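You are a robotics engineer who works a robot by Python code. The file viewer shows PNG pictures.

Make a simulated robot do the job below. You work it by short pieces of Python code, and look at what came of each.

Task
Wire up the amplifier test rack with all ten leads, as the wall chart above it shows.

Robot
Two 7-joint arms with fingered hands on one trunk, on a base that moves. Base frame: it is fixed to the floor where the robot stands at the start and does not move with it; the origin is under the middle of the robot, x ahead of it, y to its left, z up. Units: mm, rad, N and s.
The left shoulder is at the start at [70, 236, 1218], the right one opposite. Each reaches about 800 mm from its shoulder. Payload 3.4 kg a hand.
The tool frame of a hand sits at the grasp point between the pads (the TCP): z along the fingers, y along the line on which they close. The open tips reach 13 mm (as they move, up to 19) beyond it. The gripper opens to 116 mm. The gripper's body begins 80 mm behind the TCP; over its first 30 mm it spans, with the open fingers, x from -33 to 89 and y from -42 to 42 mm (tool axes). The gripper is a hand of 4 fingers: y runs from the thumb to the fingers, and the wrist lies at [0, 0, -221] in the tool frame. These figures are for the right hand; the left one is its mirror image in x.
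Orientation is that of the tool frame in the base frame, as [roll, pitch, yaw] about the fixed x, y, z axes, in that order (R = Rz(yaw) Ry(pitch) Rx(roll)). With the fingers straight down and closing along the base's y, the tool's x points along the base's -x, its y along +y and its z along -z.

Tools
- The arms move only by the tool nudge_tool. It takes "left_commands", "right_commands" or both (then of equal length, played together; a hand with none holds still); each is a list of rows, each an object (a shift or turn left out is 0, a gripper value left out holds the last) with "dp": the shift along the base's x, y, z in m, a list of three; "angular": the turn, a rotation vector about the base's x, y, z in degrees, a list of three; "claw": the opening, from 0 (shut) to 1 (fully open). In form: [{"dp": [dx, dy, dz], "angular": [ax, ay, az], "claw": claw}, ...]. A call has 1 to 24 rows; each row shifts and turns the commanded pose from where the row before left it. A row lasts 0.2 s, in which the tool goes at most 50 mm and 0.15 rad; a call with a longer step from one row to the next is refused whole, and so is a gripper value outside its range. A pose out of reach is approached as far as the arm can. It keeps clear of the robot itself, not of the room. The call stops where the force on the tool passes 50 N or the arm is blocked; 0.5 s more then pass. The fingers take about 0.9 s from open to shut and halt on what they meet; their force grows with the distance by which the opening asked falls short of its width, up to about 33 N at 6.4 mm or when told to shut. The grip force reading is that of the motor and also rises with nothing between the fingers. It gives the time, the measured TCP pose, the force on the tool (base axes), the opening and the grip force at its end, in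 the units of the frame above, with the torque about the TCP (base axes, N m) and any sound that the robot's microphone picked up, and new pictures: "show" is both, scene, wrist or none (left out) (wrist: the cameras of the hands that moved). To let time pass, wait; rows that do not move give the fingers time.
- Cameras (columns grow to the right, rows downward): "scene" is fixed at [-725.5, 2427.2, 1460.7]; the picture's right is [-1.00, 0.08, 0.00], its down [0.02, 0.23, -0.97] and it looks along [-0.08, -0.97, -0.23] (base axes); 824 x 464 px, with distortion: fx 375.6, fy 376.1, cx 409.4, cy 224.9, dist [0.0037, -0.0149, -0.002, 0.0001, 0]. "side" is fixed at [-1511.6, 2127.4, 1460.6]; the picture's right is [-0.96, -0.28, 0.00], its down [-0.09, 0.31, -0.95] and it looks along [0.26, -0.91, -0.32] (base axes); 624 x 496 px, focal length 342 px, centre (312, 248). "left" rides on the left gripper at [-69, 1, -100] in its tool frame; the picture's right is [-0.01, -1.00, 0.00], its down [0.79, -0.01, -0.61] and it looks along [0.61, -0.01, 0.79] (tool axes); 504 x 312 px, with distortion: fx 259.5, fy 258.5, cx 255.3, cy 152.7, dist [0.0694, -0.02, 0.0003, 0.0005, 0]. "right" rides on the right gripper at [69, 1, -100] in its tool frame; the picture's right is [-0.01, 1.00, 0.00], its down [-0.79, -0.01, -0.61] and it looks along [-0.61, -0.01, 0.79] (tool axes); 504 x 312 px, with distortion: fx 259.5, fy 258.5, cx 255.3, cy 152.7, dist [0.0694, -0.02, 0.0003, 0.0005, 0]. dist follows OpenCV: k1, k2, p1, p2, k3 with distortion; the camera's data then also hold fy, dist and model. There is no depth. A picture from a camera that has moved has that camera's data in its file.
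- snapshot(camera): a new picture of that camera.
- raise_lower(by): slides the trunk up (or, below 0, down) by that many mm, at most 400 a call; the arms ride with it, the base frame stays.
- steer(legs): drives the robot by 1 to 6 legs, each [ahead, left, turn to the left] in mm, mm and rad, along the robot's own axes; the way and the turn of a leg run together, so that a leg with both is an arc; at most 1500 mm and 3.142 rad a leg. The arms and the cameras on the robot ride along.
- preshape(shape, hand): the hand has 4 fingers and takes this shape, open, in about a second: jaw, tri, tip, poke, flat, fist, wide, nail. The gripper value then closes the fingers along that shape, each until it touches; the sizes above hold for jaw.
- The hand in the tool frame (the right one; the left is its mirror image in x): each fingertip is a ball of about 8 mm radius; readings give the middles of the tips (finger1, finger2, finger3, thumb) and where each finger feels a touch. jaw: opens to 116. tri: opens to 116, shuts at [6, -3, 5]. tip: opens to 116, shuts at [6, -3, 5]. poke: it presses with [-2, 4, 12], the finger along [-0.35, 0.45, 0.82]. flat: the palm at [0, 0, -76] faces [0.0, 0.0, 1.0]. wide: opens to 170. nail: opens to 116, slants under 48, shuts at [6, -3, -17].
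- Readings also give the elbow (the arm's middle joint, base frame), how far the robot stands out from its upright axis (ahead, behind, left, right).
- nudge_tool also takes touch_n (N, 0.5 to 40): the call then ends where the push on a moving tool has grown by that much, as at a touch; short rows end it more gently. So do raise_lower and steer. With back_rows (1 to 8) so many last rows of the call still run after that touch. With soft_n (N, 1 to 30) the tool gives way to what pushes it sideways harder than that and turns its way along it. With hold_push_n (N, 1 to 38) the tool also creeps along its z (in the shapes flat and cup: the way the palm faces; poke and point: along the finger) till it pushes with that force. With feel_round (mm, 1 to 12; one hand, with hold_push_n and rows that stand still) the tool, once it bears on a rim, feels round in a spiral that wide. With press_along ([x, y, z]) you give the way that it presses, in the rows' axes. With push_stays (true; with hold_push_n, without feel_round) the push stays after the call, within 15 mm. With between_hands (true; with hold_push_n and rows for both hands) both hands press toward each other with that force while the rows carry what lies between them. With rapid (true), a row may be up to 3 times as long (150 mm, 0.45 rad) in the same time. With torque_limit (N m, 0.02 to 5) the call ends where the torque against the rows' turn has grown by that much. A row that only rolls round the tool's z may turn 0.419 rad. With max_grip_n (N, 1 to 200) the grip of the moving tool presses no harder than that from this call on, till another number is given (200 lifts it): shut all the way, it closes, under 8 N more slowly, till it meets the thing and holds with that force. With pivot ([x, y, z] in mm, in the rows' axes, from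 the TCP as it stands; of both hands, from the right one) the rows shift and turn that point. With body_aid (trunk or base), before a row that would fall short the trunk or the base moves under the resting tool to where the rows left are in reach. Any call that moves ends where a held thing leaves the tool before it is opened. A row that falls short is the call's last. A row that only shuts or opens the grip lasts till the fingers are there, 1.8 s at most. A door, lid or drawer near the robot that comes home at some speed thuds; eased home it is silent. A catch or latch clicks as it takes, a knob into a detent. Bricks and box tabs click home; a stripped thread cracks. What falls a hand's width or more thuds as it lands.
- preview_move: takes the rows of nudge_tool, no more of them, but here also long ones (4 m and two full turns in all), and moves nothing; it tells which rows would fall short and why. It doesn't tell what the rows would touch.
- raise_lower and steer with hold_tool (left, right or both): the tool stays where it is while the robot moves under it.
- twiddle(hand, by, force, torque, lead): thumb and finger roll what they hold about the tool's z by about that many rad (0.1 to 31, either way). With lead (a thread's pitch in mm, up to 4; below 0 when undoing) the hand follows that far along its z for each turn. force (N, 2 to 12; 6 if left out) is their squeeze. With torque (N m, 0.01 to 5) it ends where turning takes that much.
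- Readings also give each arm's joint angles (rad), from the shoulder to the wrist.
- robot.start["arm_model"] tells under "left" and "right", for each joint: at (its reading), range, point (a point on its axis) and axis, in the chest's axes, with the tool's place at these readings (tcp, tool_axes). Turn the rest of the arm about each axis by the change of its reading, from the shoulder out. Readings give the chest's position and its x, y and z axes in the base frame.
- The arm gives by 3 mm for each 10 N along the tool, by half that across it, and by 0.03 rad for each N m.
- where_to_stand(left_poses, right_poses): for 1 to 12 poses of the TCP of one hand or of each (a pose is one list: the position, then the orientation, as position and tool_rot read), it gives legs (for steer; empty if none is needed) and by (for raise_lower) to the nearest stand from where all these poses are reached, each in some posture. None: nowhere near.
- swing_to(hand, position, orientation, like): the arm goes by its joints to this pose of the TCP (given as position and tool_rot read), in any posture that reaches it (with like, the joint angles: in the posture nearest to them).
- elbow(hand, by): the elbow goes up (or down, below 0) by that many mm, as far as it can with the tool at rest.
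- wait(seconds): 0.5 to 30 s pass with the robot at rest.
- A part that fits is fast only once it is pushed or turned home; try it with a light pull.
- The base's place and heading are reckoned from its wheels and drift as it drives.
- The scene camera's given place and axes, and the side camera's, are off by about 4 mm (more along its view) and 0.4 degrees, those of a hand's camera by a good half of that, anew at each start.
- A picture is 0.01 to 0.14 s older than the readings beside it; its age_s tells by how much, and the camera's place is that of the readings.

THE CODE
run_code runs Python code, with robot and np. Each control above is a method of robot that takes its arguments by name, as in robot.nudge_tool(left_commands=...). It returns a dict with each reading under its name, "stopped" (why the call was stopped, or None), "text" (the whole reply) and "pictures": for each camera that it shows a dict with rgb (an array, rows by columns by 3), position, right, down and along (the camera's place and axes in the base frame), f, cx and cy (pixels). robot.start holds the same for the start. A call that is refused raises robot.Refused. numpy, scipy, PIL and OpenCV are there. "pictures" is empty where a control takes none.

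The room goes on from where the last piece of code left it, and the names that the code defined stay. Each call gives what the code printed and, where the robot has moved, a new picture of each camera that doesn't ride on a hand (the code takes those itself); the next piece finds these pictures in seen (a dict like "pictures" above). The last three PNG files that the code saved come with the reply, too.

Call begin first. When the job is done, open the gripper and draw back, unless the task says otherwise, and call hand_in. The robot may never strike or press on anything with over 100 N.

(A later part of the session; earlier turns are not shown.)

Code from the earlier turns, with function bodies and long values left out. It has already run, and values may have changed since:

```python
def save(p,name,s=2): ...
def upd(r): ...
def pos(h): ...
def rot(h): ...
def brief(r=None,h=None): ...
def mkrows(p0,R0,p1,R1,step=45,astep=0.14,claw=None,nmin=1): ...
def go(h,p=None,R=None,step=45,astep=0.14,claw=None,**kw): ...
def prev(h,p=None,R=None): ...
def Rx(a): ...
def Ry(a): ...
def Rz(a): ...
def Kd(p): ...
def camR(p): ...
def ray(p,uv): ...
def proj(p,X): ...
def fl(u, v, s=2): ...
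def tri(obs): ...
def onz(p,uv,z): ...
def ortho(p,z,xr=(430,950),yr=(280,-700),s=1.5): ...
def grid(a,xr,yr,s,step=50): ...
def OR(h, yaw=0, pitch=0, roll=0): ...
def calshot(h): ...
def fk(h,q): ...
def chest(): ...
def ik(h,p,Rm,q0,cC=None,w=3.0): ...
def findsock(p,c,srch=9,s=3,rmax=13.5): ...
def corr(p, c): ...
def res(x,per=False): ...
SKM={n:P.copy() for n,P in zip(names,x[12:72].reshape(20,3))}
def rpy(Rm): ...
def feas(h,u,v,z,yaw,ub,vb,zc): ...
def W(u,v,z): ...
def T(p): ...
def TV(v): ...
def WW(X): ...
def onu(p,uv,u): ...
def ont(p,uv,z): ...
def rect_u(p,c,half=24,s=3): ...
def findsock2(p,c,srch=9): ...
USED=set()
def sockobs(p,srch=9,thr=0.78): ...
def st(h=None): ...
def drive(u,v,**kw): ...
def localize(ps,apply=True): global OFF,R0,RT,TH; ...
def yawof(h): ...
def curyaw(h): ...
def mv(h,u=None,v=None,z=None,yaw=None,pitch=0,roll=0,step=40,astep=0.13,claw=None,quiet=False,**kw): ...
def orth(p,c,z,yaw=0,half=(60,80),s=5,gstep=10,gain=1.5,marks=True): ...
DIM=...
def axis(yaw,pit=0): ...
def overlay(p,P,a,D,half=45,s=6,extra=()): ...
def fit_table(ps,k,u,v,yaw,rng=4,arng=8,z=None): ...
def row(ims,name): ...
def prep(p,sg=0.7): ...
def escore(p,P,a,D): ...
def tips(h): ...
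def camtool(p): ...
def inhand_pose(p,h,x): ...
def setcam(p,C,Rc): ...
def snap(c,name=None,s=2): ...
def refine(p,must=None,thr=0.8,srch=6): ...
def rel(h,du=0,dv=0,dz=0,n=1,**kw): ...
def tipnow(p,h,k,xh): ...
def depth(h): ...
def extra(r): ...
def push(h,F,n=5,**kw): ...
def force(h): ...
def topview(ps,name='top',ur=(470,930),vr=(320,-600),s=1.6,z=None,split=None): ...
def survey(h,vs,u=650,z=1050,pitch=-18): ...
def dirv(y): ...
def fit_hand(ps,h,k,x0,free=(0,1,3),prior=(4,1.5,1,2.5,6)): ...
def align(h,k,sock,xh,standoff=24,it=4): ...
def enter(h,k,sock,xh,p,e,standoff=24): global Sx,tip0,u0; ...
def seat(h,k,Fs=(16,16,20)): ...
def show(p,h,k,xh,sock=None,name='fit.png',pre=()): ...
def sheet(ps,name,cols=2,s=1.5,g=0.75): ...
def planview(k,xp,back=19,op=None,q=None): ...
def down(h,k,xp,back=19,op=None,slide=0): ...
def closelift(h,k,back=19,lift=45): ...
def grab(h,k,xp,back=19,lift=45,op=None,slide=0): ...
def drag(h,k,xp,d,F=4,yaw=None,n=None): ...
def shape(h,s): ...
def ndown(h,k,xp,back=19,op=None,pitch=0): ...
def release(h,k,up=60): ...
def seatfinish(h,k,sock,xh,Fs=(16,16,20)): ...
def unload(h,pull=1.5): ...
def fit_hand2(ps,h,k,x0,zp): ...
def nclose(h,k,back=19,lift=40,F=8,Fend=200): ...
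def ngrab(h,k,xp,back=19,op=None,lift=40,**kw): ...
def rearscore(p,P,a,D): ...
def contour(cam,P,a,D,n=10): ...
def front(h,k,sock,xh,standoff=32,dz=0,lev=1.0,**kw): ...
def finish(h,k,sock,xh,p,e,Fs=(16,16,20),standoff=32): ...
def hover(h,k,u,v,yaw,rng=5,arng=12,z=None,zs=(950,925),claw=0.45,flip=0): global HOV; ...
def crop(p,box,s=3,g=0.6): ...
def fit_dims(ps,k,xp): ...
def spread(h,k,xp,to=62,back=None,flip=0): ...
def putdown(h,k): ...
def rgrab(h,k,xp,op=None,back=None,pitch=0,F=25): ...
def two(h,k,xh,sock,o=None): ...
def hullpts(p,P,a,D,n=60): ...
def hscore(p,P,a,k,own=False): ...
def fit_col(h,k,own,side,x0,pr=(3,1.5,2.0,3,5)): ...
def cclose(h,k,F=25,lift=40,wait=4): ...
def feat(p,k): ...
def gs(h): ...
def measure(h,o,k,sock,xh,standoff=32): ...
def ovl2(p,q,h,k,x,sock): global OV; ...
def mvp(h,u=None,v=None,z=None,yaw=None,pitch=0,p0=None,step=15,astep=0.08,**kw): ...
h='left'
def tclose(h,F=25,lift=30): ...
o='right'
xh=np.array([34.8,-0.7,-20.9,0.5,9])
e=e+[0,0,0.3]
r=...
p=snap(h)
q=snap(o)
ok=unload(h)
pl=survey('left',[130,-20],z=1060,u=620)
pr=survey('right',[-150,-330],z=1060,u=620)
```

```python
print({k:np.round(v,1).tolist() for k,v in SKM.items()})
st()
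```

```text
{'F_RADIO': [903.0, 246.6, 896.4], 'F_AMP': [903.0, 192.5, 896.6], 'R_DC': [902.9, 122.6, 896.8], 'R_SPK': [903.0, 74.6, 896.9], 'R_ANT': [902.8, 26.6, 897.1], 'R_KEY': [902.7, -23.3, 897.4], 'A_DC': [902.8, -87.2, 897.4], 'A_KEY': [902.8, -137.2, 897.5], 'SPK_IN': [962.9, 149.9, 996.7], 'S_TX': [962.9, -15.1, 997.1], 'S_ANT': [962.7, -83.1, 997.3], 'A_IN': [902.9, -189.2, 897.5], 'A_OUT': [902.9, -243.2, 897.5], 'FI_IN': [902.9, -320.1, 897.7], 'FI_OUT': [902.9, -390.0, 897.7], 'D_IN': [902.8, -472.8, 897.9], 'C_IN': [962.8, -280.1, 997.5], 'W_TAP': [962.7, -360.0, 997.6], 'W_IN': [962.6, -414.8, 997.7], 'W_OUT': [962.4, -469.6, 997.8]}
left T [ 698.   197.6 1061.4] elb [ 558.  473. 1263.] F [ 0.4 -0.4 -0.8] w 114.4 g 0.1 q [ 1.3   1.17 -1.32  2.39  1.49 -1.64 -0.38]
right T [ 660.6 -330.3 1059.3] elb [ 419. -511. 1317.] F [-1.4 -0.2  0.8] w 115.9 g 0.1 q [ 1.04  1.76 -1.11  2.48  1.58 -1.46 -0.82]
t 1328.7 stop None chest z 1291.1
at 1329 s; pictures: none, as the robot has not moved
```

```python
c,C=chest(); print(np.round(T(c)))
for ub in (359,300,250):
  for zc in (1288,1337):
    out=[]
    for hh,u,v,yw in [('right',525,-165,125),('right',540,-75,132),('left',540,-75,132),('left',525,-165,125),('right',590,55,-110),('right',575,58,-165),('right',600,-345,-135),('left',600,-345,-135)]:
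        for z in (855,950):
            q_,e_,el=feas(hh,u,v,z,yw,ub,-6,zc); out.append('%s%d:%.0f'%(hh[0],v,e_))
    print(ub,zc,out)
```

```text
[ 363.   -6. 1291.]
359 1288 ['r-165:0', 'r-165:52', 'r-75:0', 'r-75:6', 'l-75:0', 'l-75:0', 'l-165:0', 'l-165:0', 'r55:0', 'r55:0', 'r58:0', 'r58:3', 'r-345:0', 'r-345:6', 'l-345:98', 'l-345:98']
359 1337 ['r-165:0', 'r-165:27', 'r-75:0', 'r-75:0', 'l-75:0', 'l-75:0', 'l-165:0', 'l-165:0', 'r55:0', 'r55:0', 'r58:0', 'r58:0', 'r-345:0', 'r-345:0', 'l-345:103', 'l-345:97']
300 1288 ['r-165:0', 'r-165:23', 'r-75:0', 'r-75:0', 'l-75:0', 'l-75:0', 'l-165:0', 'l-165:0', 'r55:0', 'r55:0', 'r58:0', 'r58:0', 'r-345:0', 'r-345:0', 'l-345:102', 'l-345:97']
300 1337 ['r-165:0', 'r-165:0', 'r-75:0', 'r-75:0', 'l-75:0', 'l-75:0', 'l-165:0', 'l-165:0', 'r55:0', 'r55:0', 'r58:0', 'r58:0', 'r-345:0', 'r-345:0', 'l-345:109', 'l-345:99']
250 1288 ['r-165:0', 'r-165:0', 'r-75:0', 'r-75:0', 'l-75:0', 'l-75:0', 'l-165:0', 'l-165:0', 'r55:0', 'r55:0', 'r58:0', 'r58:0', 'r-345:0', 'r-345:0', 'l-345:108', 'l-345:101']
250 1337 ['r-165:0', 'r-165:0', 'r-75:0', 'r-75:0', 'l-75:0', 'l-75:0', 'l-165:0', 'l-165:0', 'r55:0', 'r55:0', 'r58:0', 'r58:0', 'r-345:0', 'r-345:0', 'l-345:116', 'l-345:104']
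at 1329 s; pictures: none, as the robot has not moved
```

```python
mv('right',740,-250,1060,yaw=0); 
drive(290,-6); upd(robot.raise_lower(by=40))
def reloc(ur=770):
    mv('right',ur,-200,1040,yaw=0,pitch=15,claw=0.9); a=snap('right')
    mv('left',ur,130,1040,yaw=0,pitch=15,claw=0.9); b=snap('left')
    localize([a,b]); return a,b
a,b=reloc()
mv('left',700,220,1060,yaw=0)
h='right'; k='r'
mv(h,640,-170,1010,yaw=60); mv(h,560,-170,980,yaw=120); st(h)
xp=hover(h,'r',512,-145,125); st(h)
row([HOV[0],HOV[1],planview('r',xp,back=21)],'a.png'); print(xp)
```

```text
base [292.8  -5.4] -0.076 None [429.0, 263.0, 540.0, 551.0]
loc [-0.515  0.578  0.236 -0.001] [3, 6] cost 1.6
right T [ 558.6 -168.3  980.3] elb [ 498. -468. 1248.] F [-0.6  0.6 -0.6] w 105.7 g 0.1 q [ 1.01  1.06 -1.61  2.48  0.98 -1.47 -2.2 ]
t 1342.3 stop None chest z 1333.8
OFF TARGET right 22.9 [ 548. -167.  980.] [ 1.    1.06 -1.63  2.51  0.95 -1.48 -2.21]
plug centre [ 511.  -146.7  128.7] score 7.49
plug centre [ 511.8 -147.1  129. ] score 7.27
right T [ 524.5 -164.7  923.9] elb [ 494. -460. 1225.] F [-0.2 -0.3 -0.9] w 52.0 g 0.1 q [ 0.89  1.01 -1.76  2.43  0.74 -1.38 -2.28]
t 1345.1 stop None chest z 1333.8
[ 511.53  -146.965  128.873]
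at 1345 s; pictures: scene, side, a.png
```

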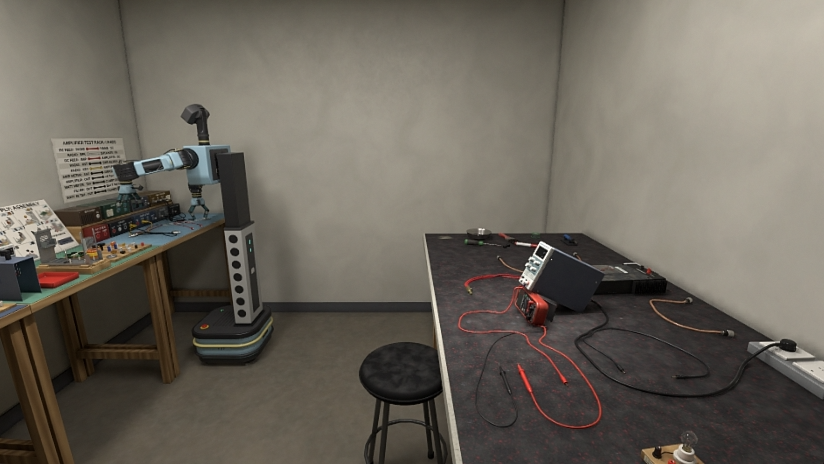

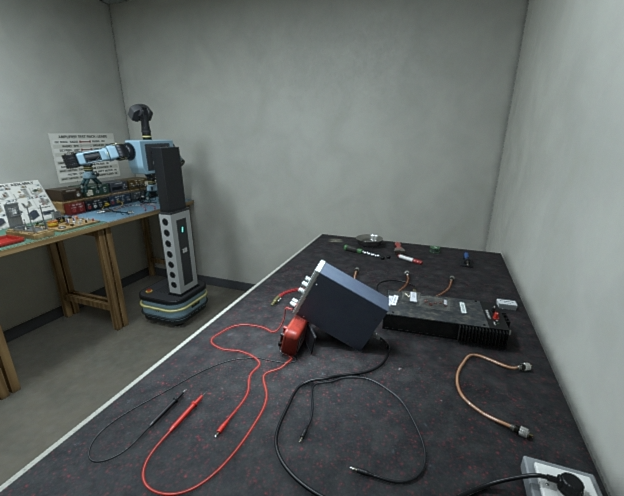

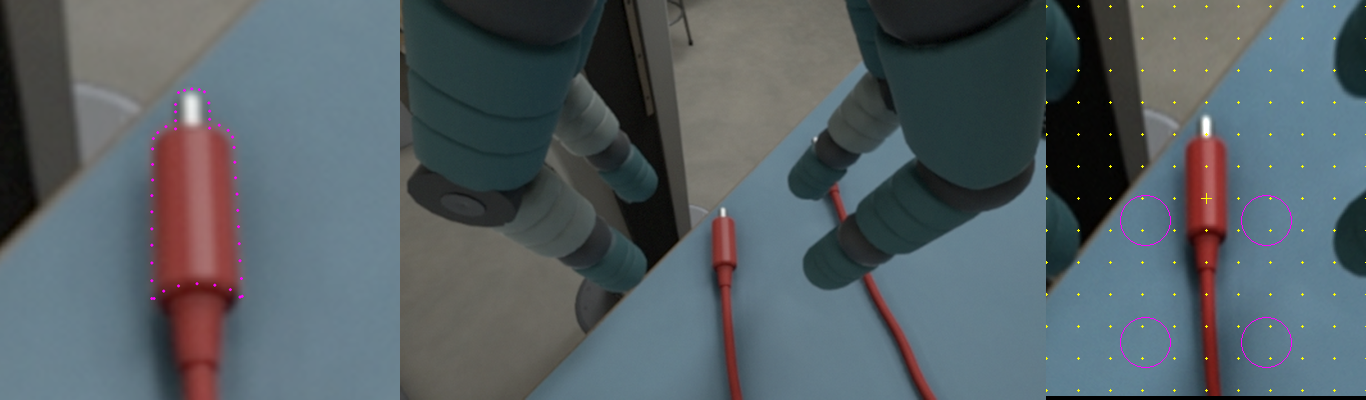

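```python
shape(h,'nail'); r=ndown(h,k,xp,back=22,op=21,pitch=-11)
p=snap(h)
z=T(p['tp'])[2]
if z<858.5:
    q0,q1=tclose(h)
    row([crop(p,(170,60,334,230),3,0.75),crop(q0,(170,60,334,230),3,0.75),crop(q1,(170,60,334,230),3,0.75)],'a.png')
else: sheet([p],'a.png')
```

```text
ndown: err [-0.7 -0.6] z 856.3 touch
tips [[18.9, 18.0, -16.8], [-19.2, 18.1, -18.0], [-18.4, -19.0, -17.1], [18.8, -19.9, -17.0]] [('right_touch', [None, [-22.1, 15.8, -7.5], [-22.8, -16.8, -7.9], None])]
z 854.4
g 10.1 w 2.0 [[5.3, -18.7], [11.7, -18.0], [-10.8, -17.5], [-6.5, -19.6]] [None, [-20.1, 5.6, -16.9], [-18.9, -7.1, -17.3], None] []
g 24.8 w 1.2 [[5.0, -20.5], [10.0, -19.4], [-8.2, -19.1], [-5.0, -20.2]] [None, [-17.2, 6.6, -10.8], [-17.5, -6.5, -12.6], None] []
g 25.2 w 0.5 [[5.0, -20.5], [8.7, -18.3], [-8.2, -19.1], [-5.0, -20.2]] [None, [-16.5, 6.4, -11.8], [-16.2, -5.7, -10.1], None] []
at 1359 s; pictures: scene, side, a.png
```

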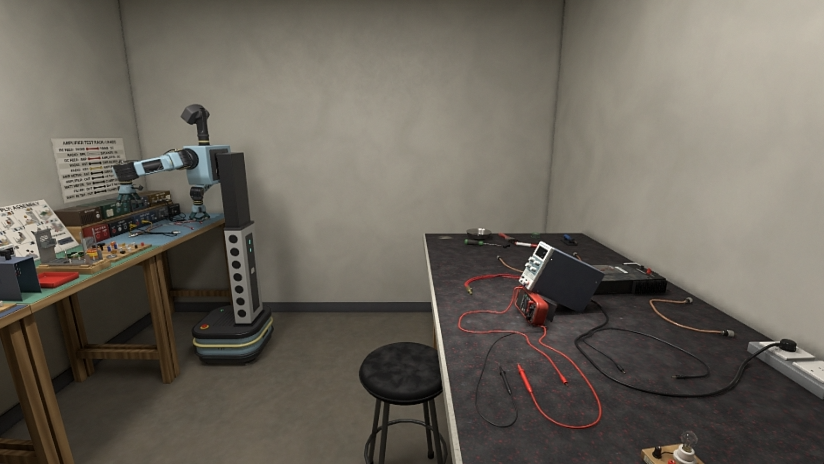

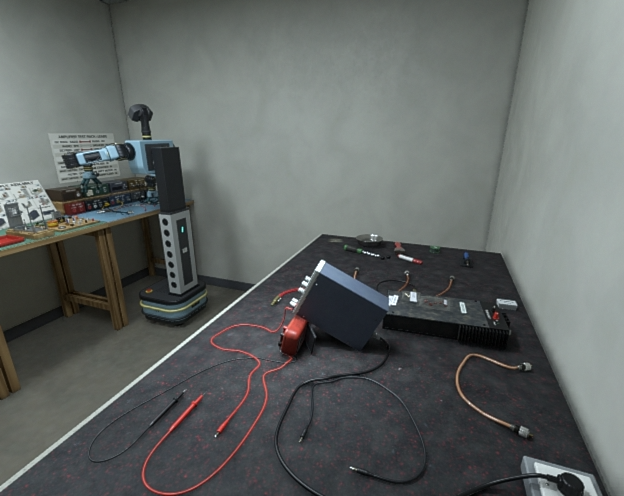

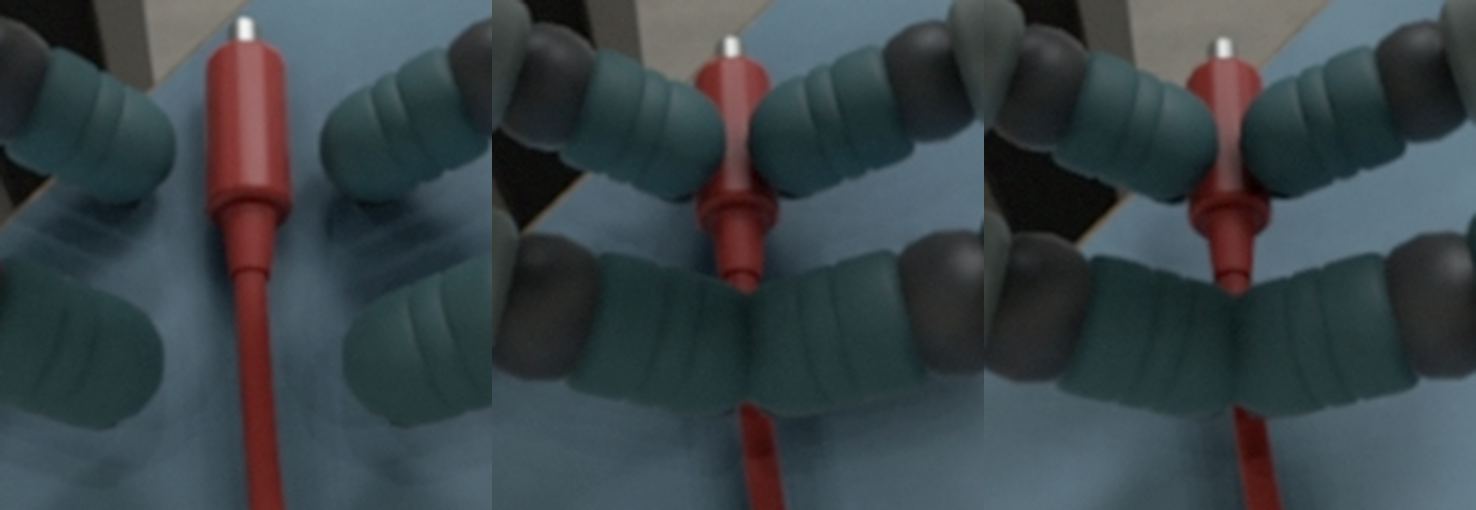

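```python
mvp(h,600,-150,885,yaw=100,pitch=-11,touch_n=4); gs(h); q2=snap(h)
mvp(h,690,-90,885,yaw=55,pitch=-11,touch_n=4); gs(h); q3=snap(h)
row([crop(q1,(170,60,334,230),3,0.75),crop(q2,(170,60,334,230),3,0.75),crop(q3,(170,60,334,230),3,0.75)],'a.png'); sheet([q3],'b.png')
```

```text
g 25.0 w 0.5 [[5.0, -20.5], [8.7, -18.3], [-8.2, -19.1], [-5.0, -20.2]] [None, [-17.0, 5.5, -10.7], [-15.1, -6.2, -11.8], None] []
g 25.6 w 0.5 [[5.0, -20.5], [8.7, -18.3], [-8.2, -19.1], [-5.0, -20.2]] [None, [-15.9, 5.8, -11.2], [-16.2, -5.6, -10.5], None] []
at 1368 s; pictures: scene, side, a.png, b.png
```

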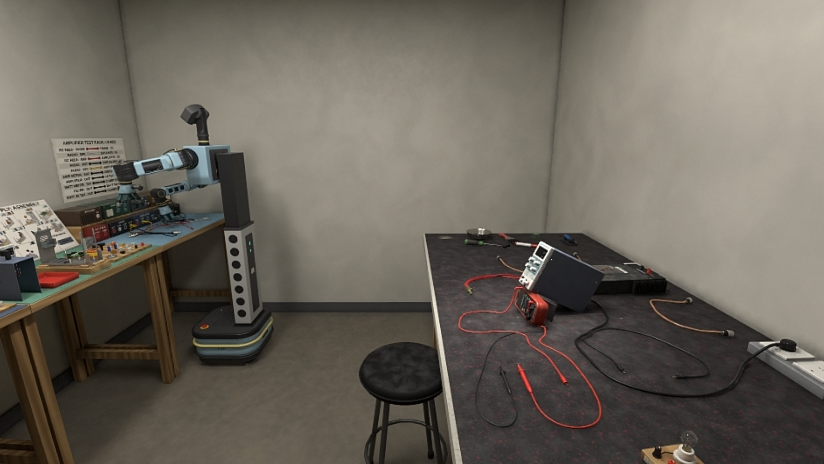

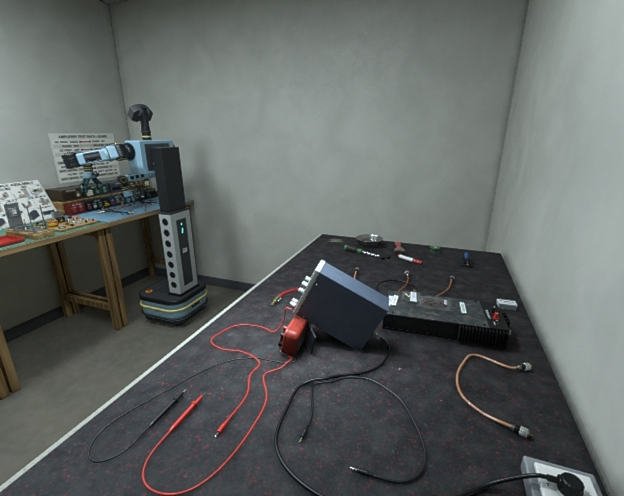

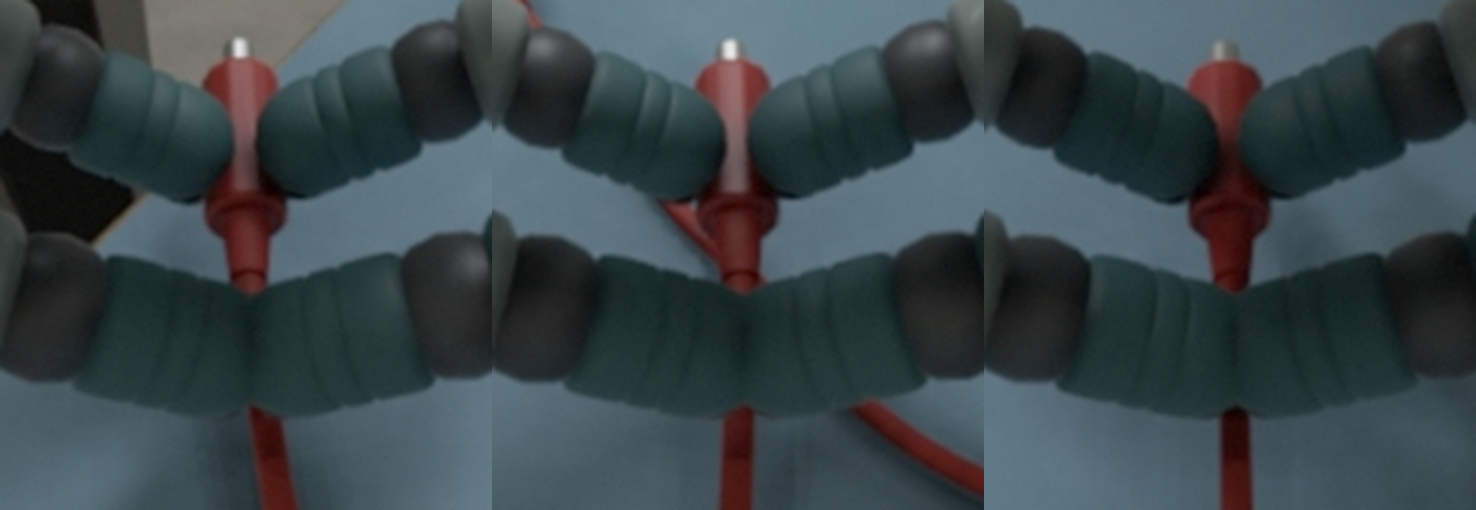

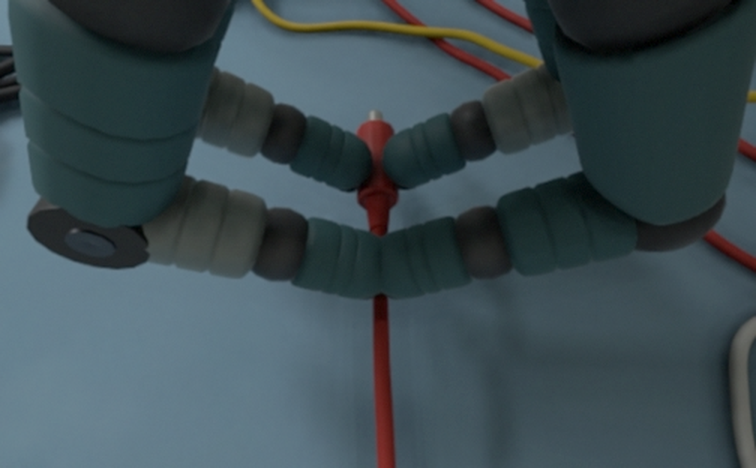

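```python
mv(h,700,-90,925,yaw=30,pitch=-11,step=15,touch_n=4)
drive(359,-6,hold_tool='right'); gs(h)
upd(robot.raise_lower(by=-35,hold_tool='right')); st()
mv('left',770,130,1040,yaw=0,pitch=15,claw=0.9); b=snap('left')
mv(h,790,-87,925,yaw=0,pitch=-8,step=15,astep=0.08,touch_n=4); a=snap(h)
localize([b,a]); gs(h)
sheet([b,a],'a.png')
```

```text
base [353.9  -6. ] -0.073 None [458.0, 263.0, 531.0, 407.0]
g 24.7 w 0.5 [[5.0, -20.5], [8.7, -18.3], [-8.2, -19.1], [-5.0, -20.2]] [None, [-17.3, 6.1, -11.2], [-17.3, -6.4, -10.2], None] []
left T [ 768.5  221.2 1026.3] elb [ 574.  459. 1255.] F [0.6 0.2 0.6] w 104.7 g 0.1 q [ 1.25  1.08 -1.38  2.09  1.39 -1.56 -0.58]
right T [699.4 -90.2 926.4] elb [ 612. -349. 1124.] F [ 0.4  0.  -0.3] w 0.4 g 24.9 q [ 0.76  0.5  -1.22  1.91  1.02 -1.84 -0.83]
t 1373.4 stop None chest z 1297.3
loc [-0.192  0.318  0.034  0.001] [6, 1] cost 1.5
g 25.5 w 0.4 [[5.0, -20.5], [8.7, -18.3], [-8.2, -19.1], [-5.0, -20.2]] [None, [-17.0, 6.3, -10.0], [-15.9, -5.9, -10.7], None] []
at 1379 s; pictures: scene, side, a.png
```

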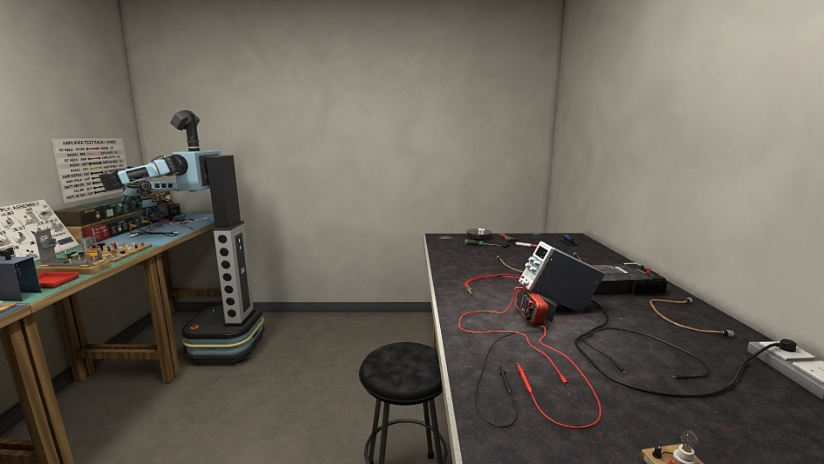

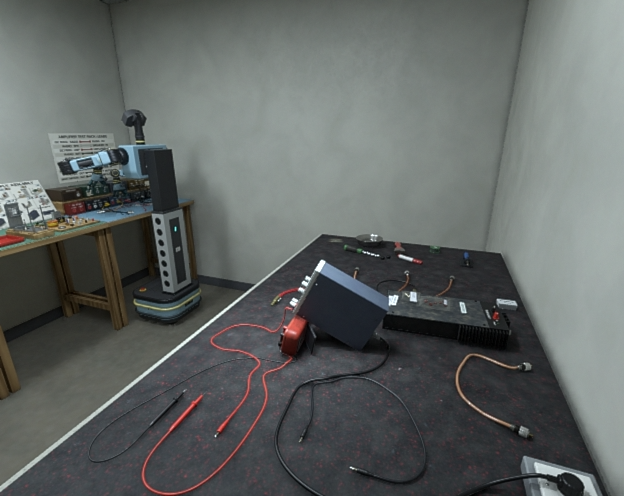

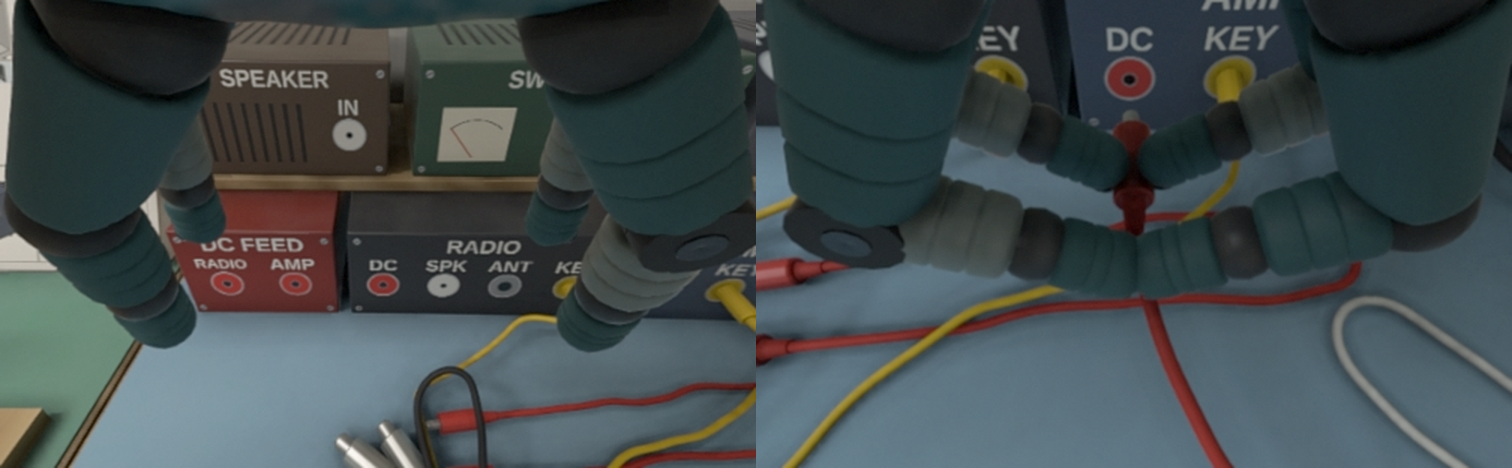

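```python
xh=np.array([39.5,-0.3,-12.5,0,4.0]); sock='A_DC'; o='left'
front(h,k,sock,xh,lev=0.8,touch_n=3)
p,e=align(h,k,sock,xh,standoff=32)
def observe(o,sock,du=-80,dv=130,z=None,pitch=47):
    sg=1 if o=='left' else -1; Sx=SKM[sock]; z=Sx[2]+43 if z is None else z
    shape(o,'nail')
    mv(o,Sx[0]+du-20,Sx[1]+sg*(dv+50),max(1020,z+40),yaw=-90*sg,claw=0.7)
    mv(o,Sx[0]+du,Sx[1]+sg*(dv+5),z+40,yaw=-90*sg,pitch=pitch-7,touch_n=4,step=25)
    mv(o,Sx[0]+du,Sx[1]+sg*dv,z,yaw=-90*sg,pitch=pitch,step=15,touch_n=3); st(o)
observe(o,sock)
p,s1=refine(snap(h),sock); q,s2=refine(snap(o),thr=0.72); print(s1,s2)
ovl2(p,q,h,k,xh,sock)
```

```text
align [2.5 0.2 1.5] axis [0.1 0.8] 1 | align [-0.2  0.   0.1] axis [0.1 0.9] 1 | 
left T [823.5  43.1 940.8] elb [ 595.  400. 1163.] F [ 0.2 -0.4  0.9] w 81.9 g 0.1 q [ 0.85  0.76 -1.26  1.61  1.77 -0.87 -2.66]
t 1392.2 stop None chest z 1298.0
['A_DC'] ['R_ANT']
at 1392 s; pictures: scene, side, a.png
```

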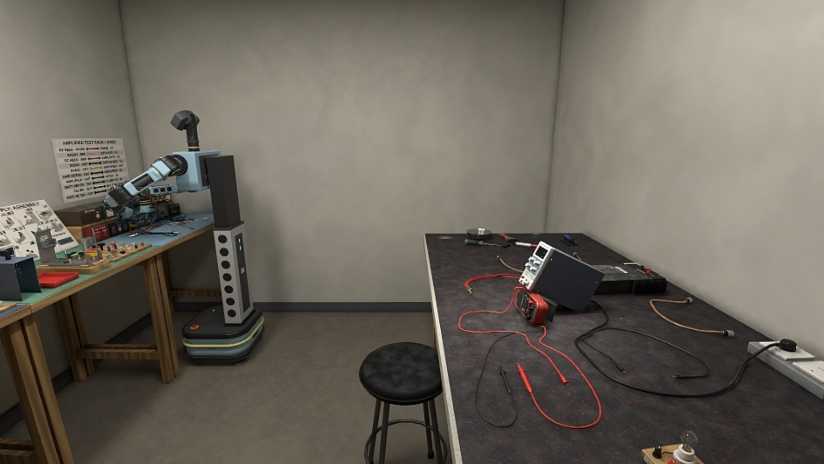

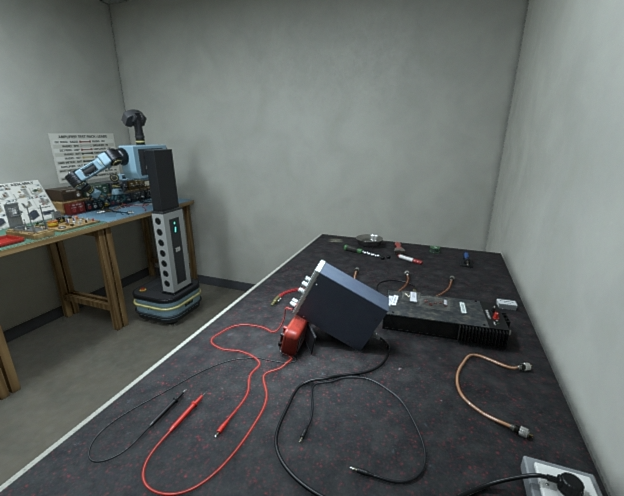

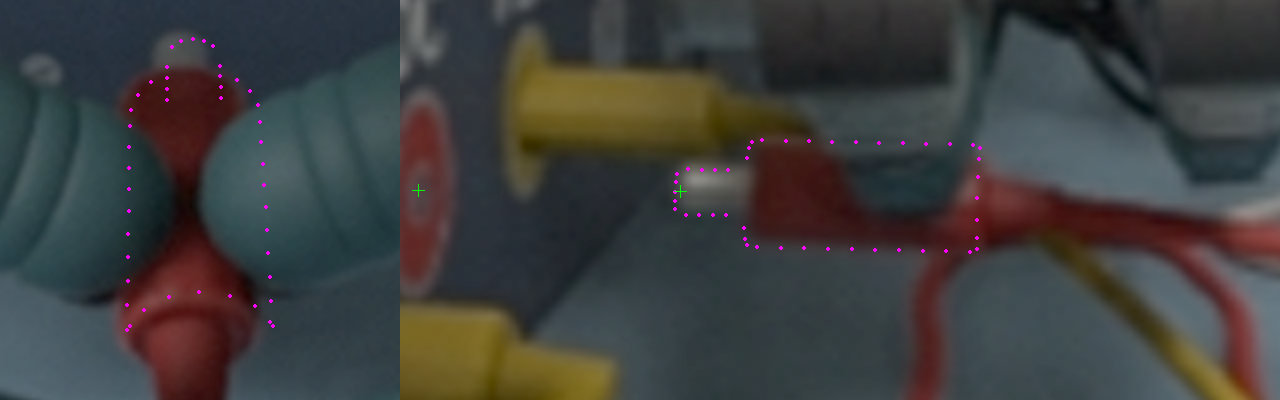

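```python
DIM['r'].update(R=6.2,L=27.5,l=9.5)
xh=np.array([39.0,0.85,-13.1,0,4.0])
p,e=align(h,k,sock,xh,standoff=32)
q,s2=refine(snap(o),thr=0.72); ovl2(p,q,h,k,xh,sock); import shutil; shutil.copy('a.png','b.png')
d=enter(h,k,sock,xh,p,e,32); gs(h); print(force(h))
p=snap(h); q=snap(o); ovl2(p,q,h,k,xh,sock); sheet([p,q],'c.png')
```

```text
align [-0.2 -1.4 -0.6] axis [0.1 0.9] 1 | align [ 0.1 -0.  -0.2] axis [0.1 0.9] 1 | 
first touch depth 1.8 True []
g 25.3 w 0.4 [[5.0, -20.5], [8.7, -18.3], [-8.2, -19.1], [-5.0, -20.2]] [None, [-20.9, 5.9, -9.8], [-22.0, -6.2, -11.0], None] ["stopped in row 10 (right hand): the force on the tool changed by as much as was asked; the commanded pose now lies on the row's line, as far along as the tool got"]
[ 1.045 -1.063 -0.6  ]
at 1397 s; pictures: scene, side, b.png, a.png, c.png
```

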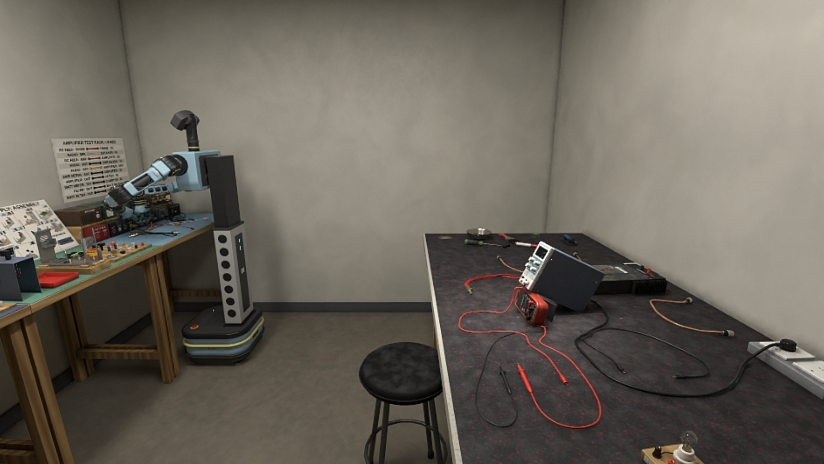

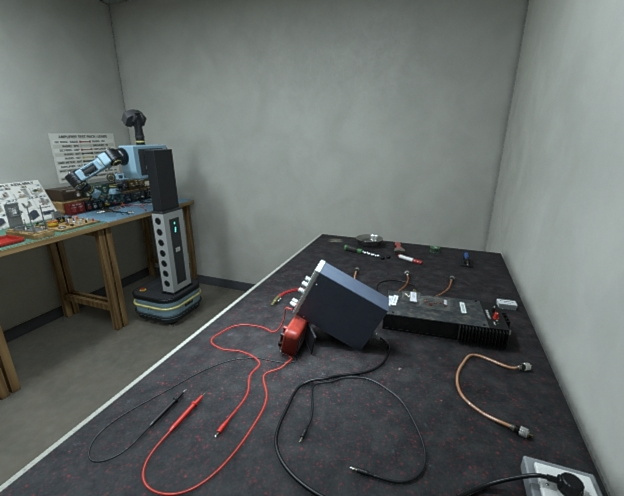

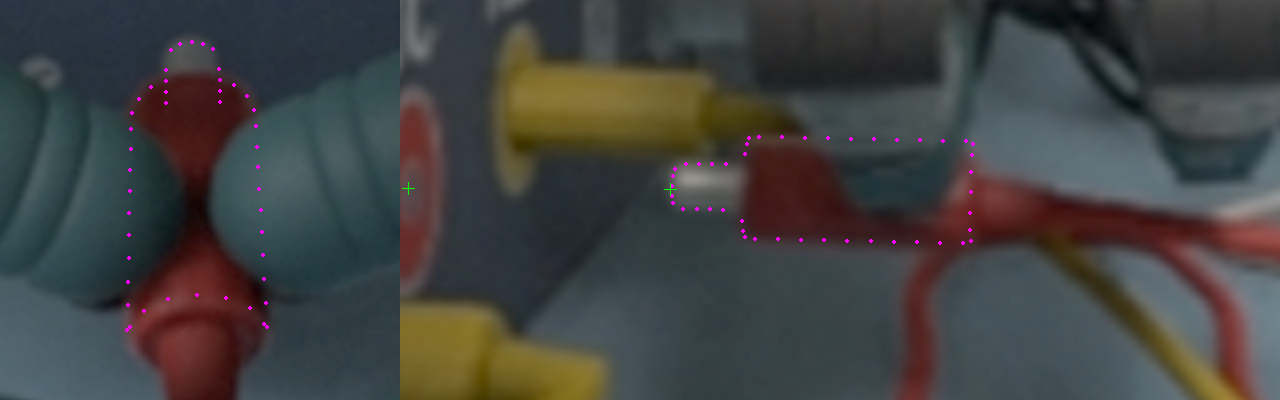

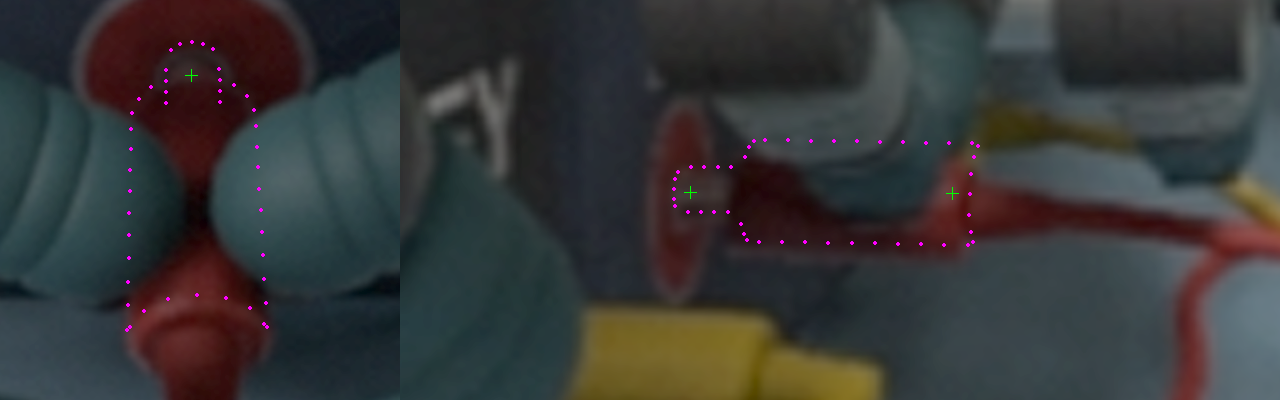

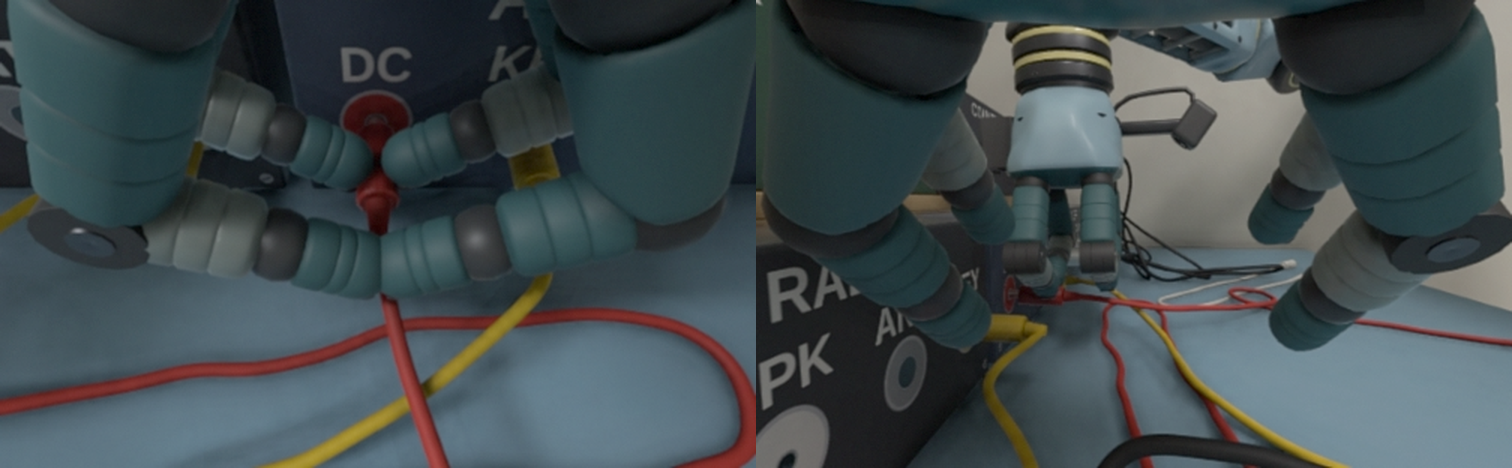

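```python
r=push(h,8,n=6); r=push(h,15,n=10); gs(h)
p=snap(h); q=snap(o); ovl2(p,q,h,k,xh,sock)
```

```text
push 8 depth 4.2 F [-4.5 -1.7 -0.2] T [858.1 -87.6 887.2] []
push 15 depth 14.6 F [-6.7 -1.6  0.6] T [868.5 -87.3 887.4] []
g 25.6 w 0.0 [[5.0, -20.5], [8.7, -18.3], [-8.2, -19.1], [-5.0, -20.2]] [None, [-16.8, 6.2, -9.1], [-16.6, -5.6, -11.5], None] []
at 1402 s; pictures: scene, side, a.png
```

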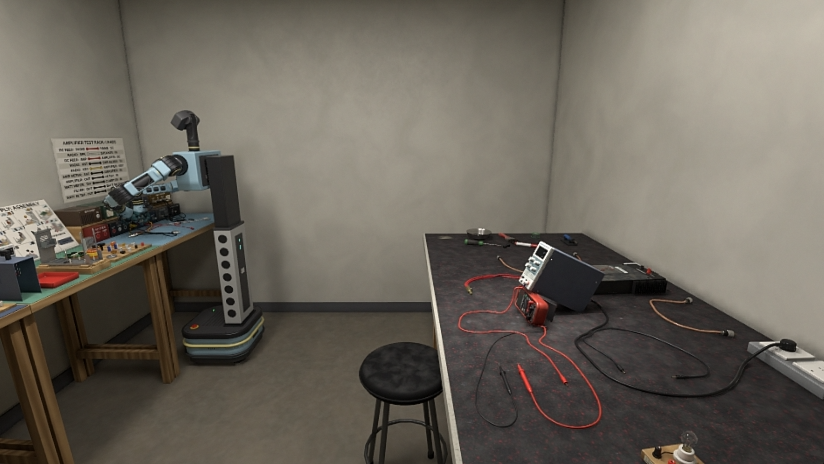

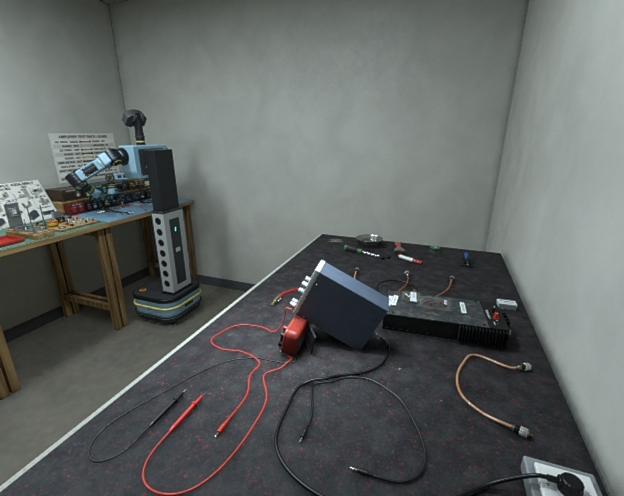

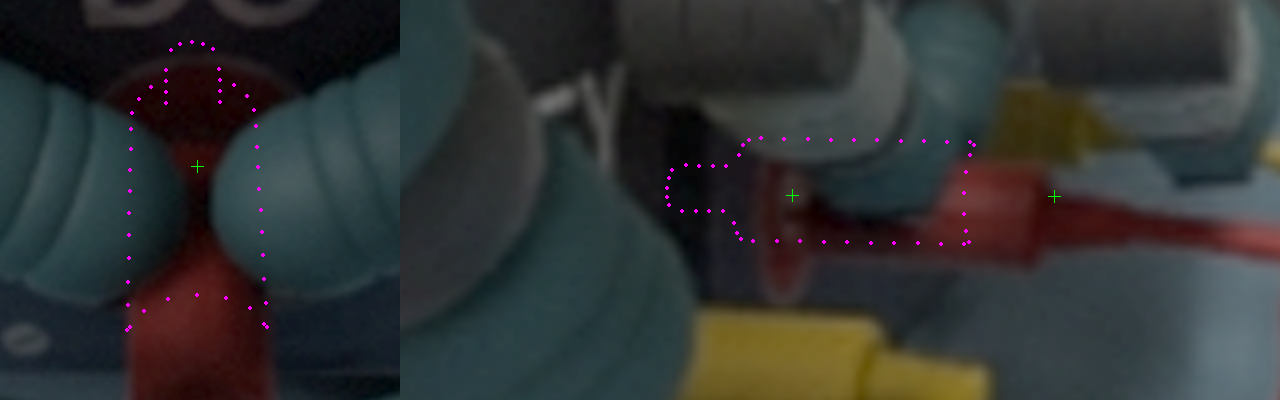

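```python
upd(robot.nudge_tool(right_commands=[{'claw':18/116}]+[{'dp':[0,0,0]}]*2)); print(force(h))
rel(h,du=-10,n=2,touch_n=3); r=rel(h,dz=-6.8,n=4,touch_n=3); print(r['stopped'],force(h))
p=snap(h); q=snap(o); ovl2(p,q,h,k,np.array([39.5,0.85,-18.5,0,4]),sock); shutil.copy('a.png','b.png')
upd(robot.nudge_tool(right_commands=[{'claw':0}]+[{'dp':[0,0,0]}]*2,max_grip_n=200)); gs(h); print(force(h))
p=snap(h); q=snap(o); ovl2(p,q,h,k,np.array([39.5,0.85,-18.5,0,4]),sock)
```

```text
[ 0.222  0.368 -0.68 ]
None [-0.147  0.34   0.26 ]
g 32.6 w 1.1 [[5.6, -19.1], [9.9, -18.1], [-11.0, -17.9], [-6.7, -18.7]] [None, [-19.4, 5.6, -18.2], [-19.5, -6.6, -17.4], None] []
[-0.44  -0.144  0.02 ]
at 1409 s; pictures: scene, side, b.png, a.png
```

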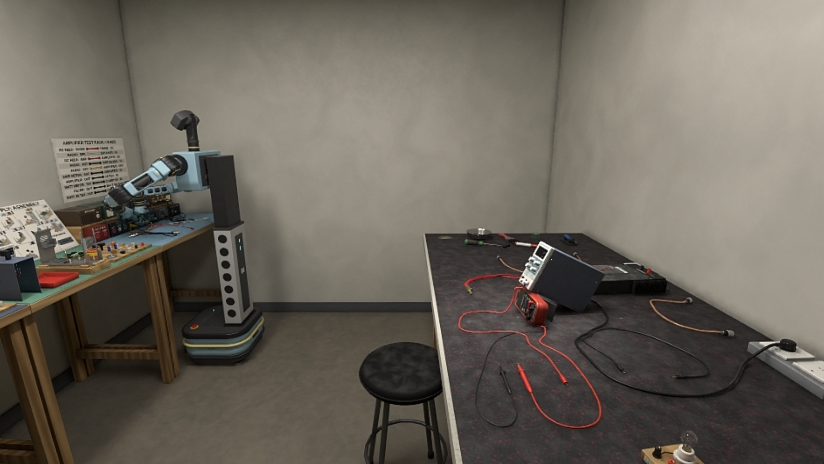

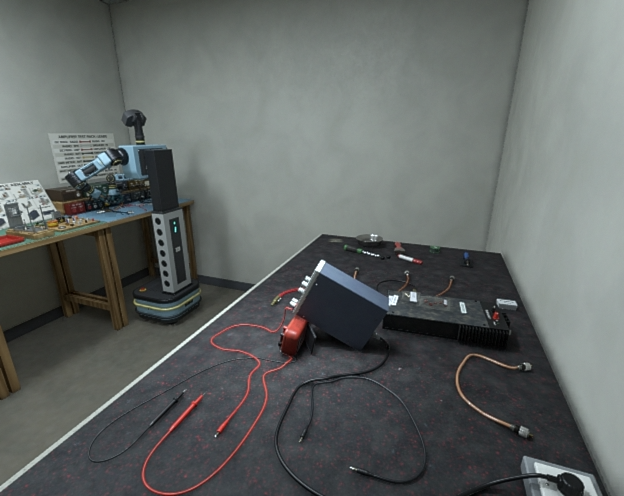

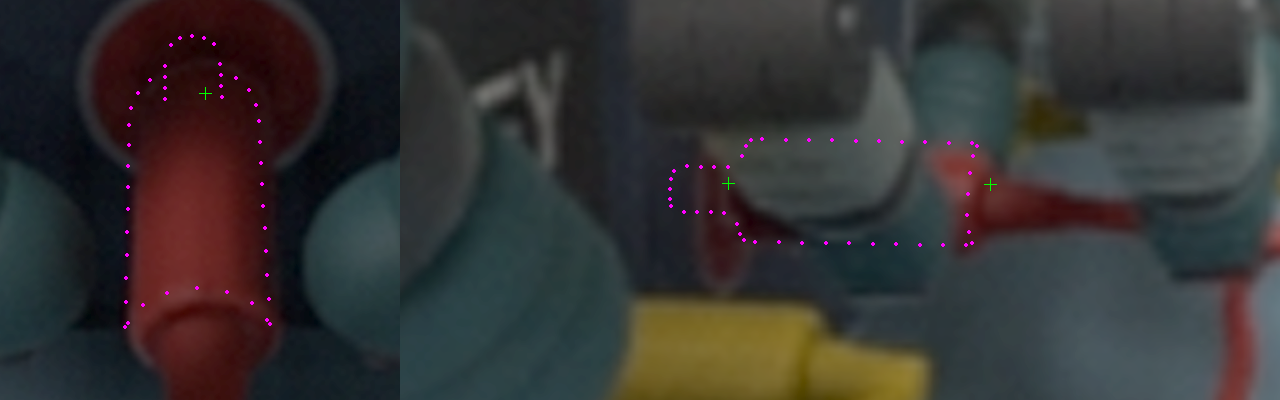

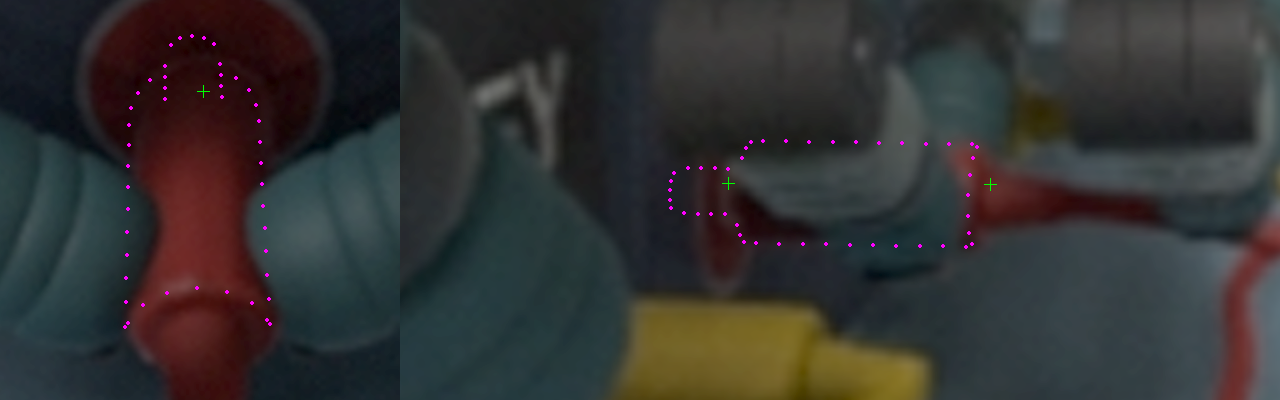

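```python
print(round(depth(h),1)); r=push(h,16,n=10); gs(h)
if not any('heard' in l for l in extra(r)): r=push(h,17,n=8); gs(h)
p=snap(h); q=snap(o); ovl2(p,q,h,k,np.array([39.5,0.85,-18.5,0,4]),sock)
```

```text
6.2
push 16 depth 10.3 F [-10.2  -0.6   0.1] T [864.2 -85.9 881.9] ['heard: snap']
g 32.9 w 1.0 [[5.6, -19.1], [9.9, -18.1], [-11.0, -17.9], [-6.7, -18.7]] [None, [-18.9, 6.2, -17.9], [-19.4, -5.9, -18.5], None] ['heard: snap']
at 1411 s; pictures: scene, side, a.png
```

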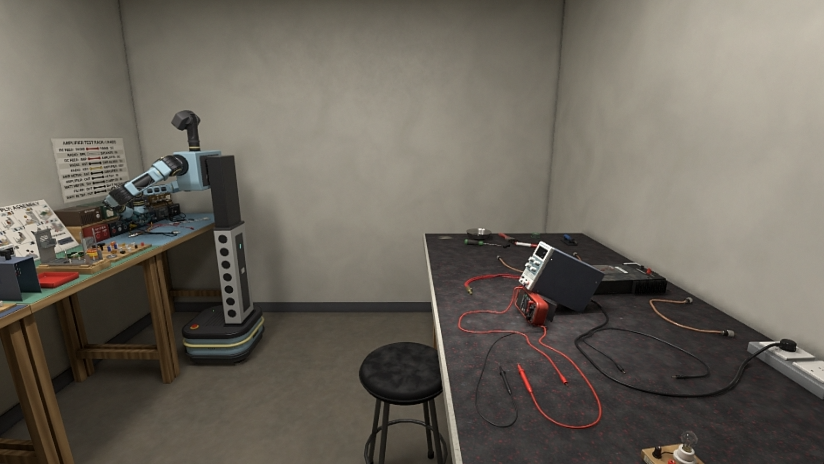

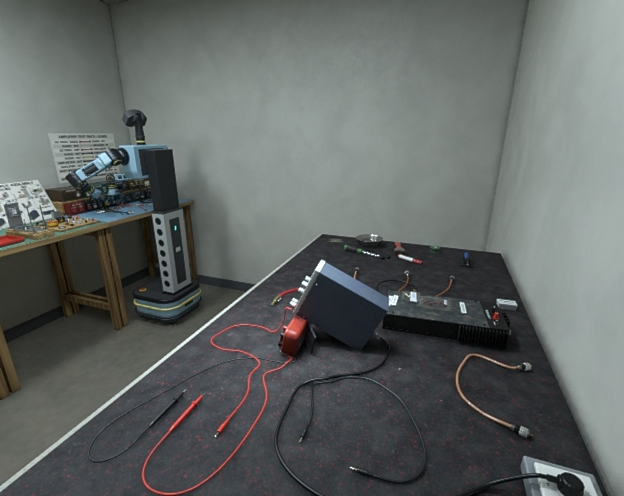

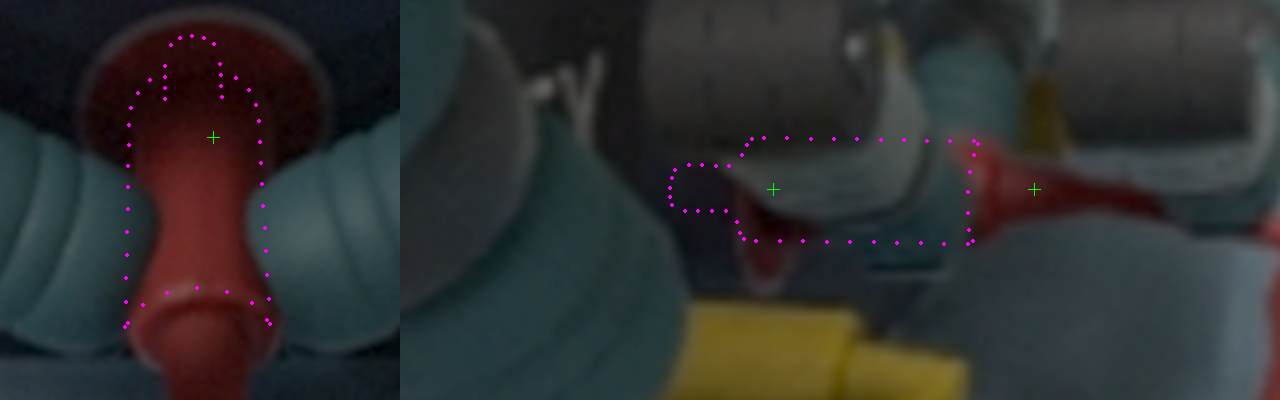

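```python
def unobserve(o):
    sg=1 if o=='left' else -1
    rel(o,du=-15,dv=20*sg,dz=70,n=3); mv(o,720,230*sg if o=='left' else -300,1060,yaw=0)
unobserve(o)
print('held',unload(h)); USED.add(sock); print(release(h,k))
mv(h,740,-100,1060,yaw=0)
pr=survey('right',[60,-120],z=1060,u=610); 
topview(pr,ur=(470,930),vr=(300,-400),s=1.9)
```

```text
pull [ 1.9 -1.6 -0.3] depth 9.7
push 8 depth 10.3 F [-6.8 -2.7  0.2] T [864.2 -87.3 880.6] []
held True
True
at 1436 s; pictures: scene, side, top.png
```

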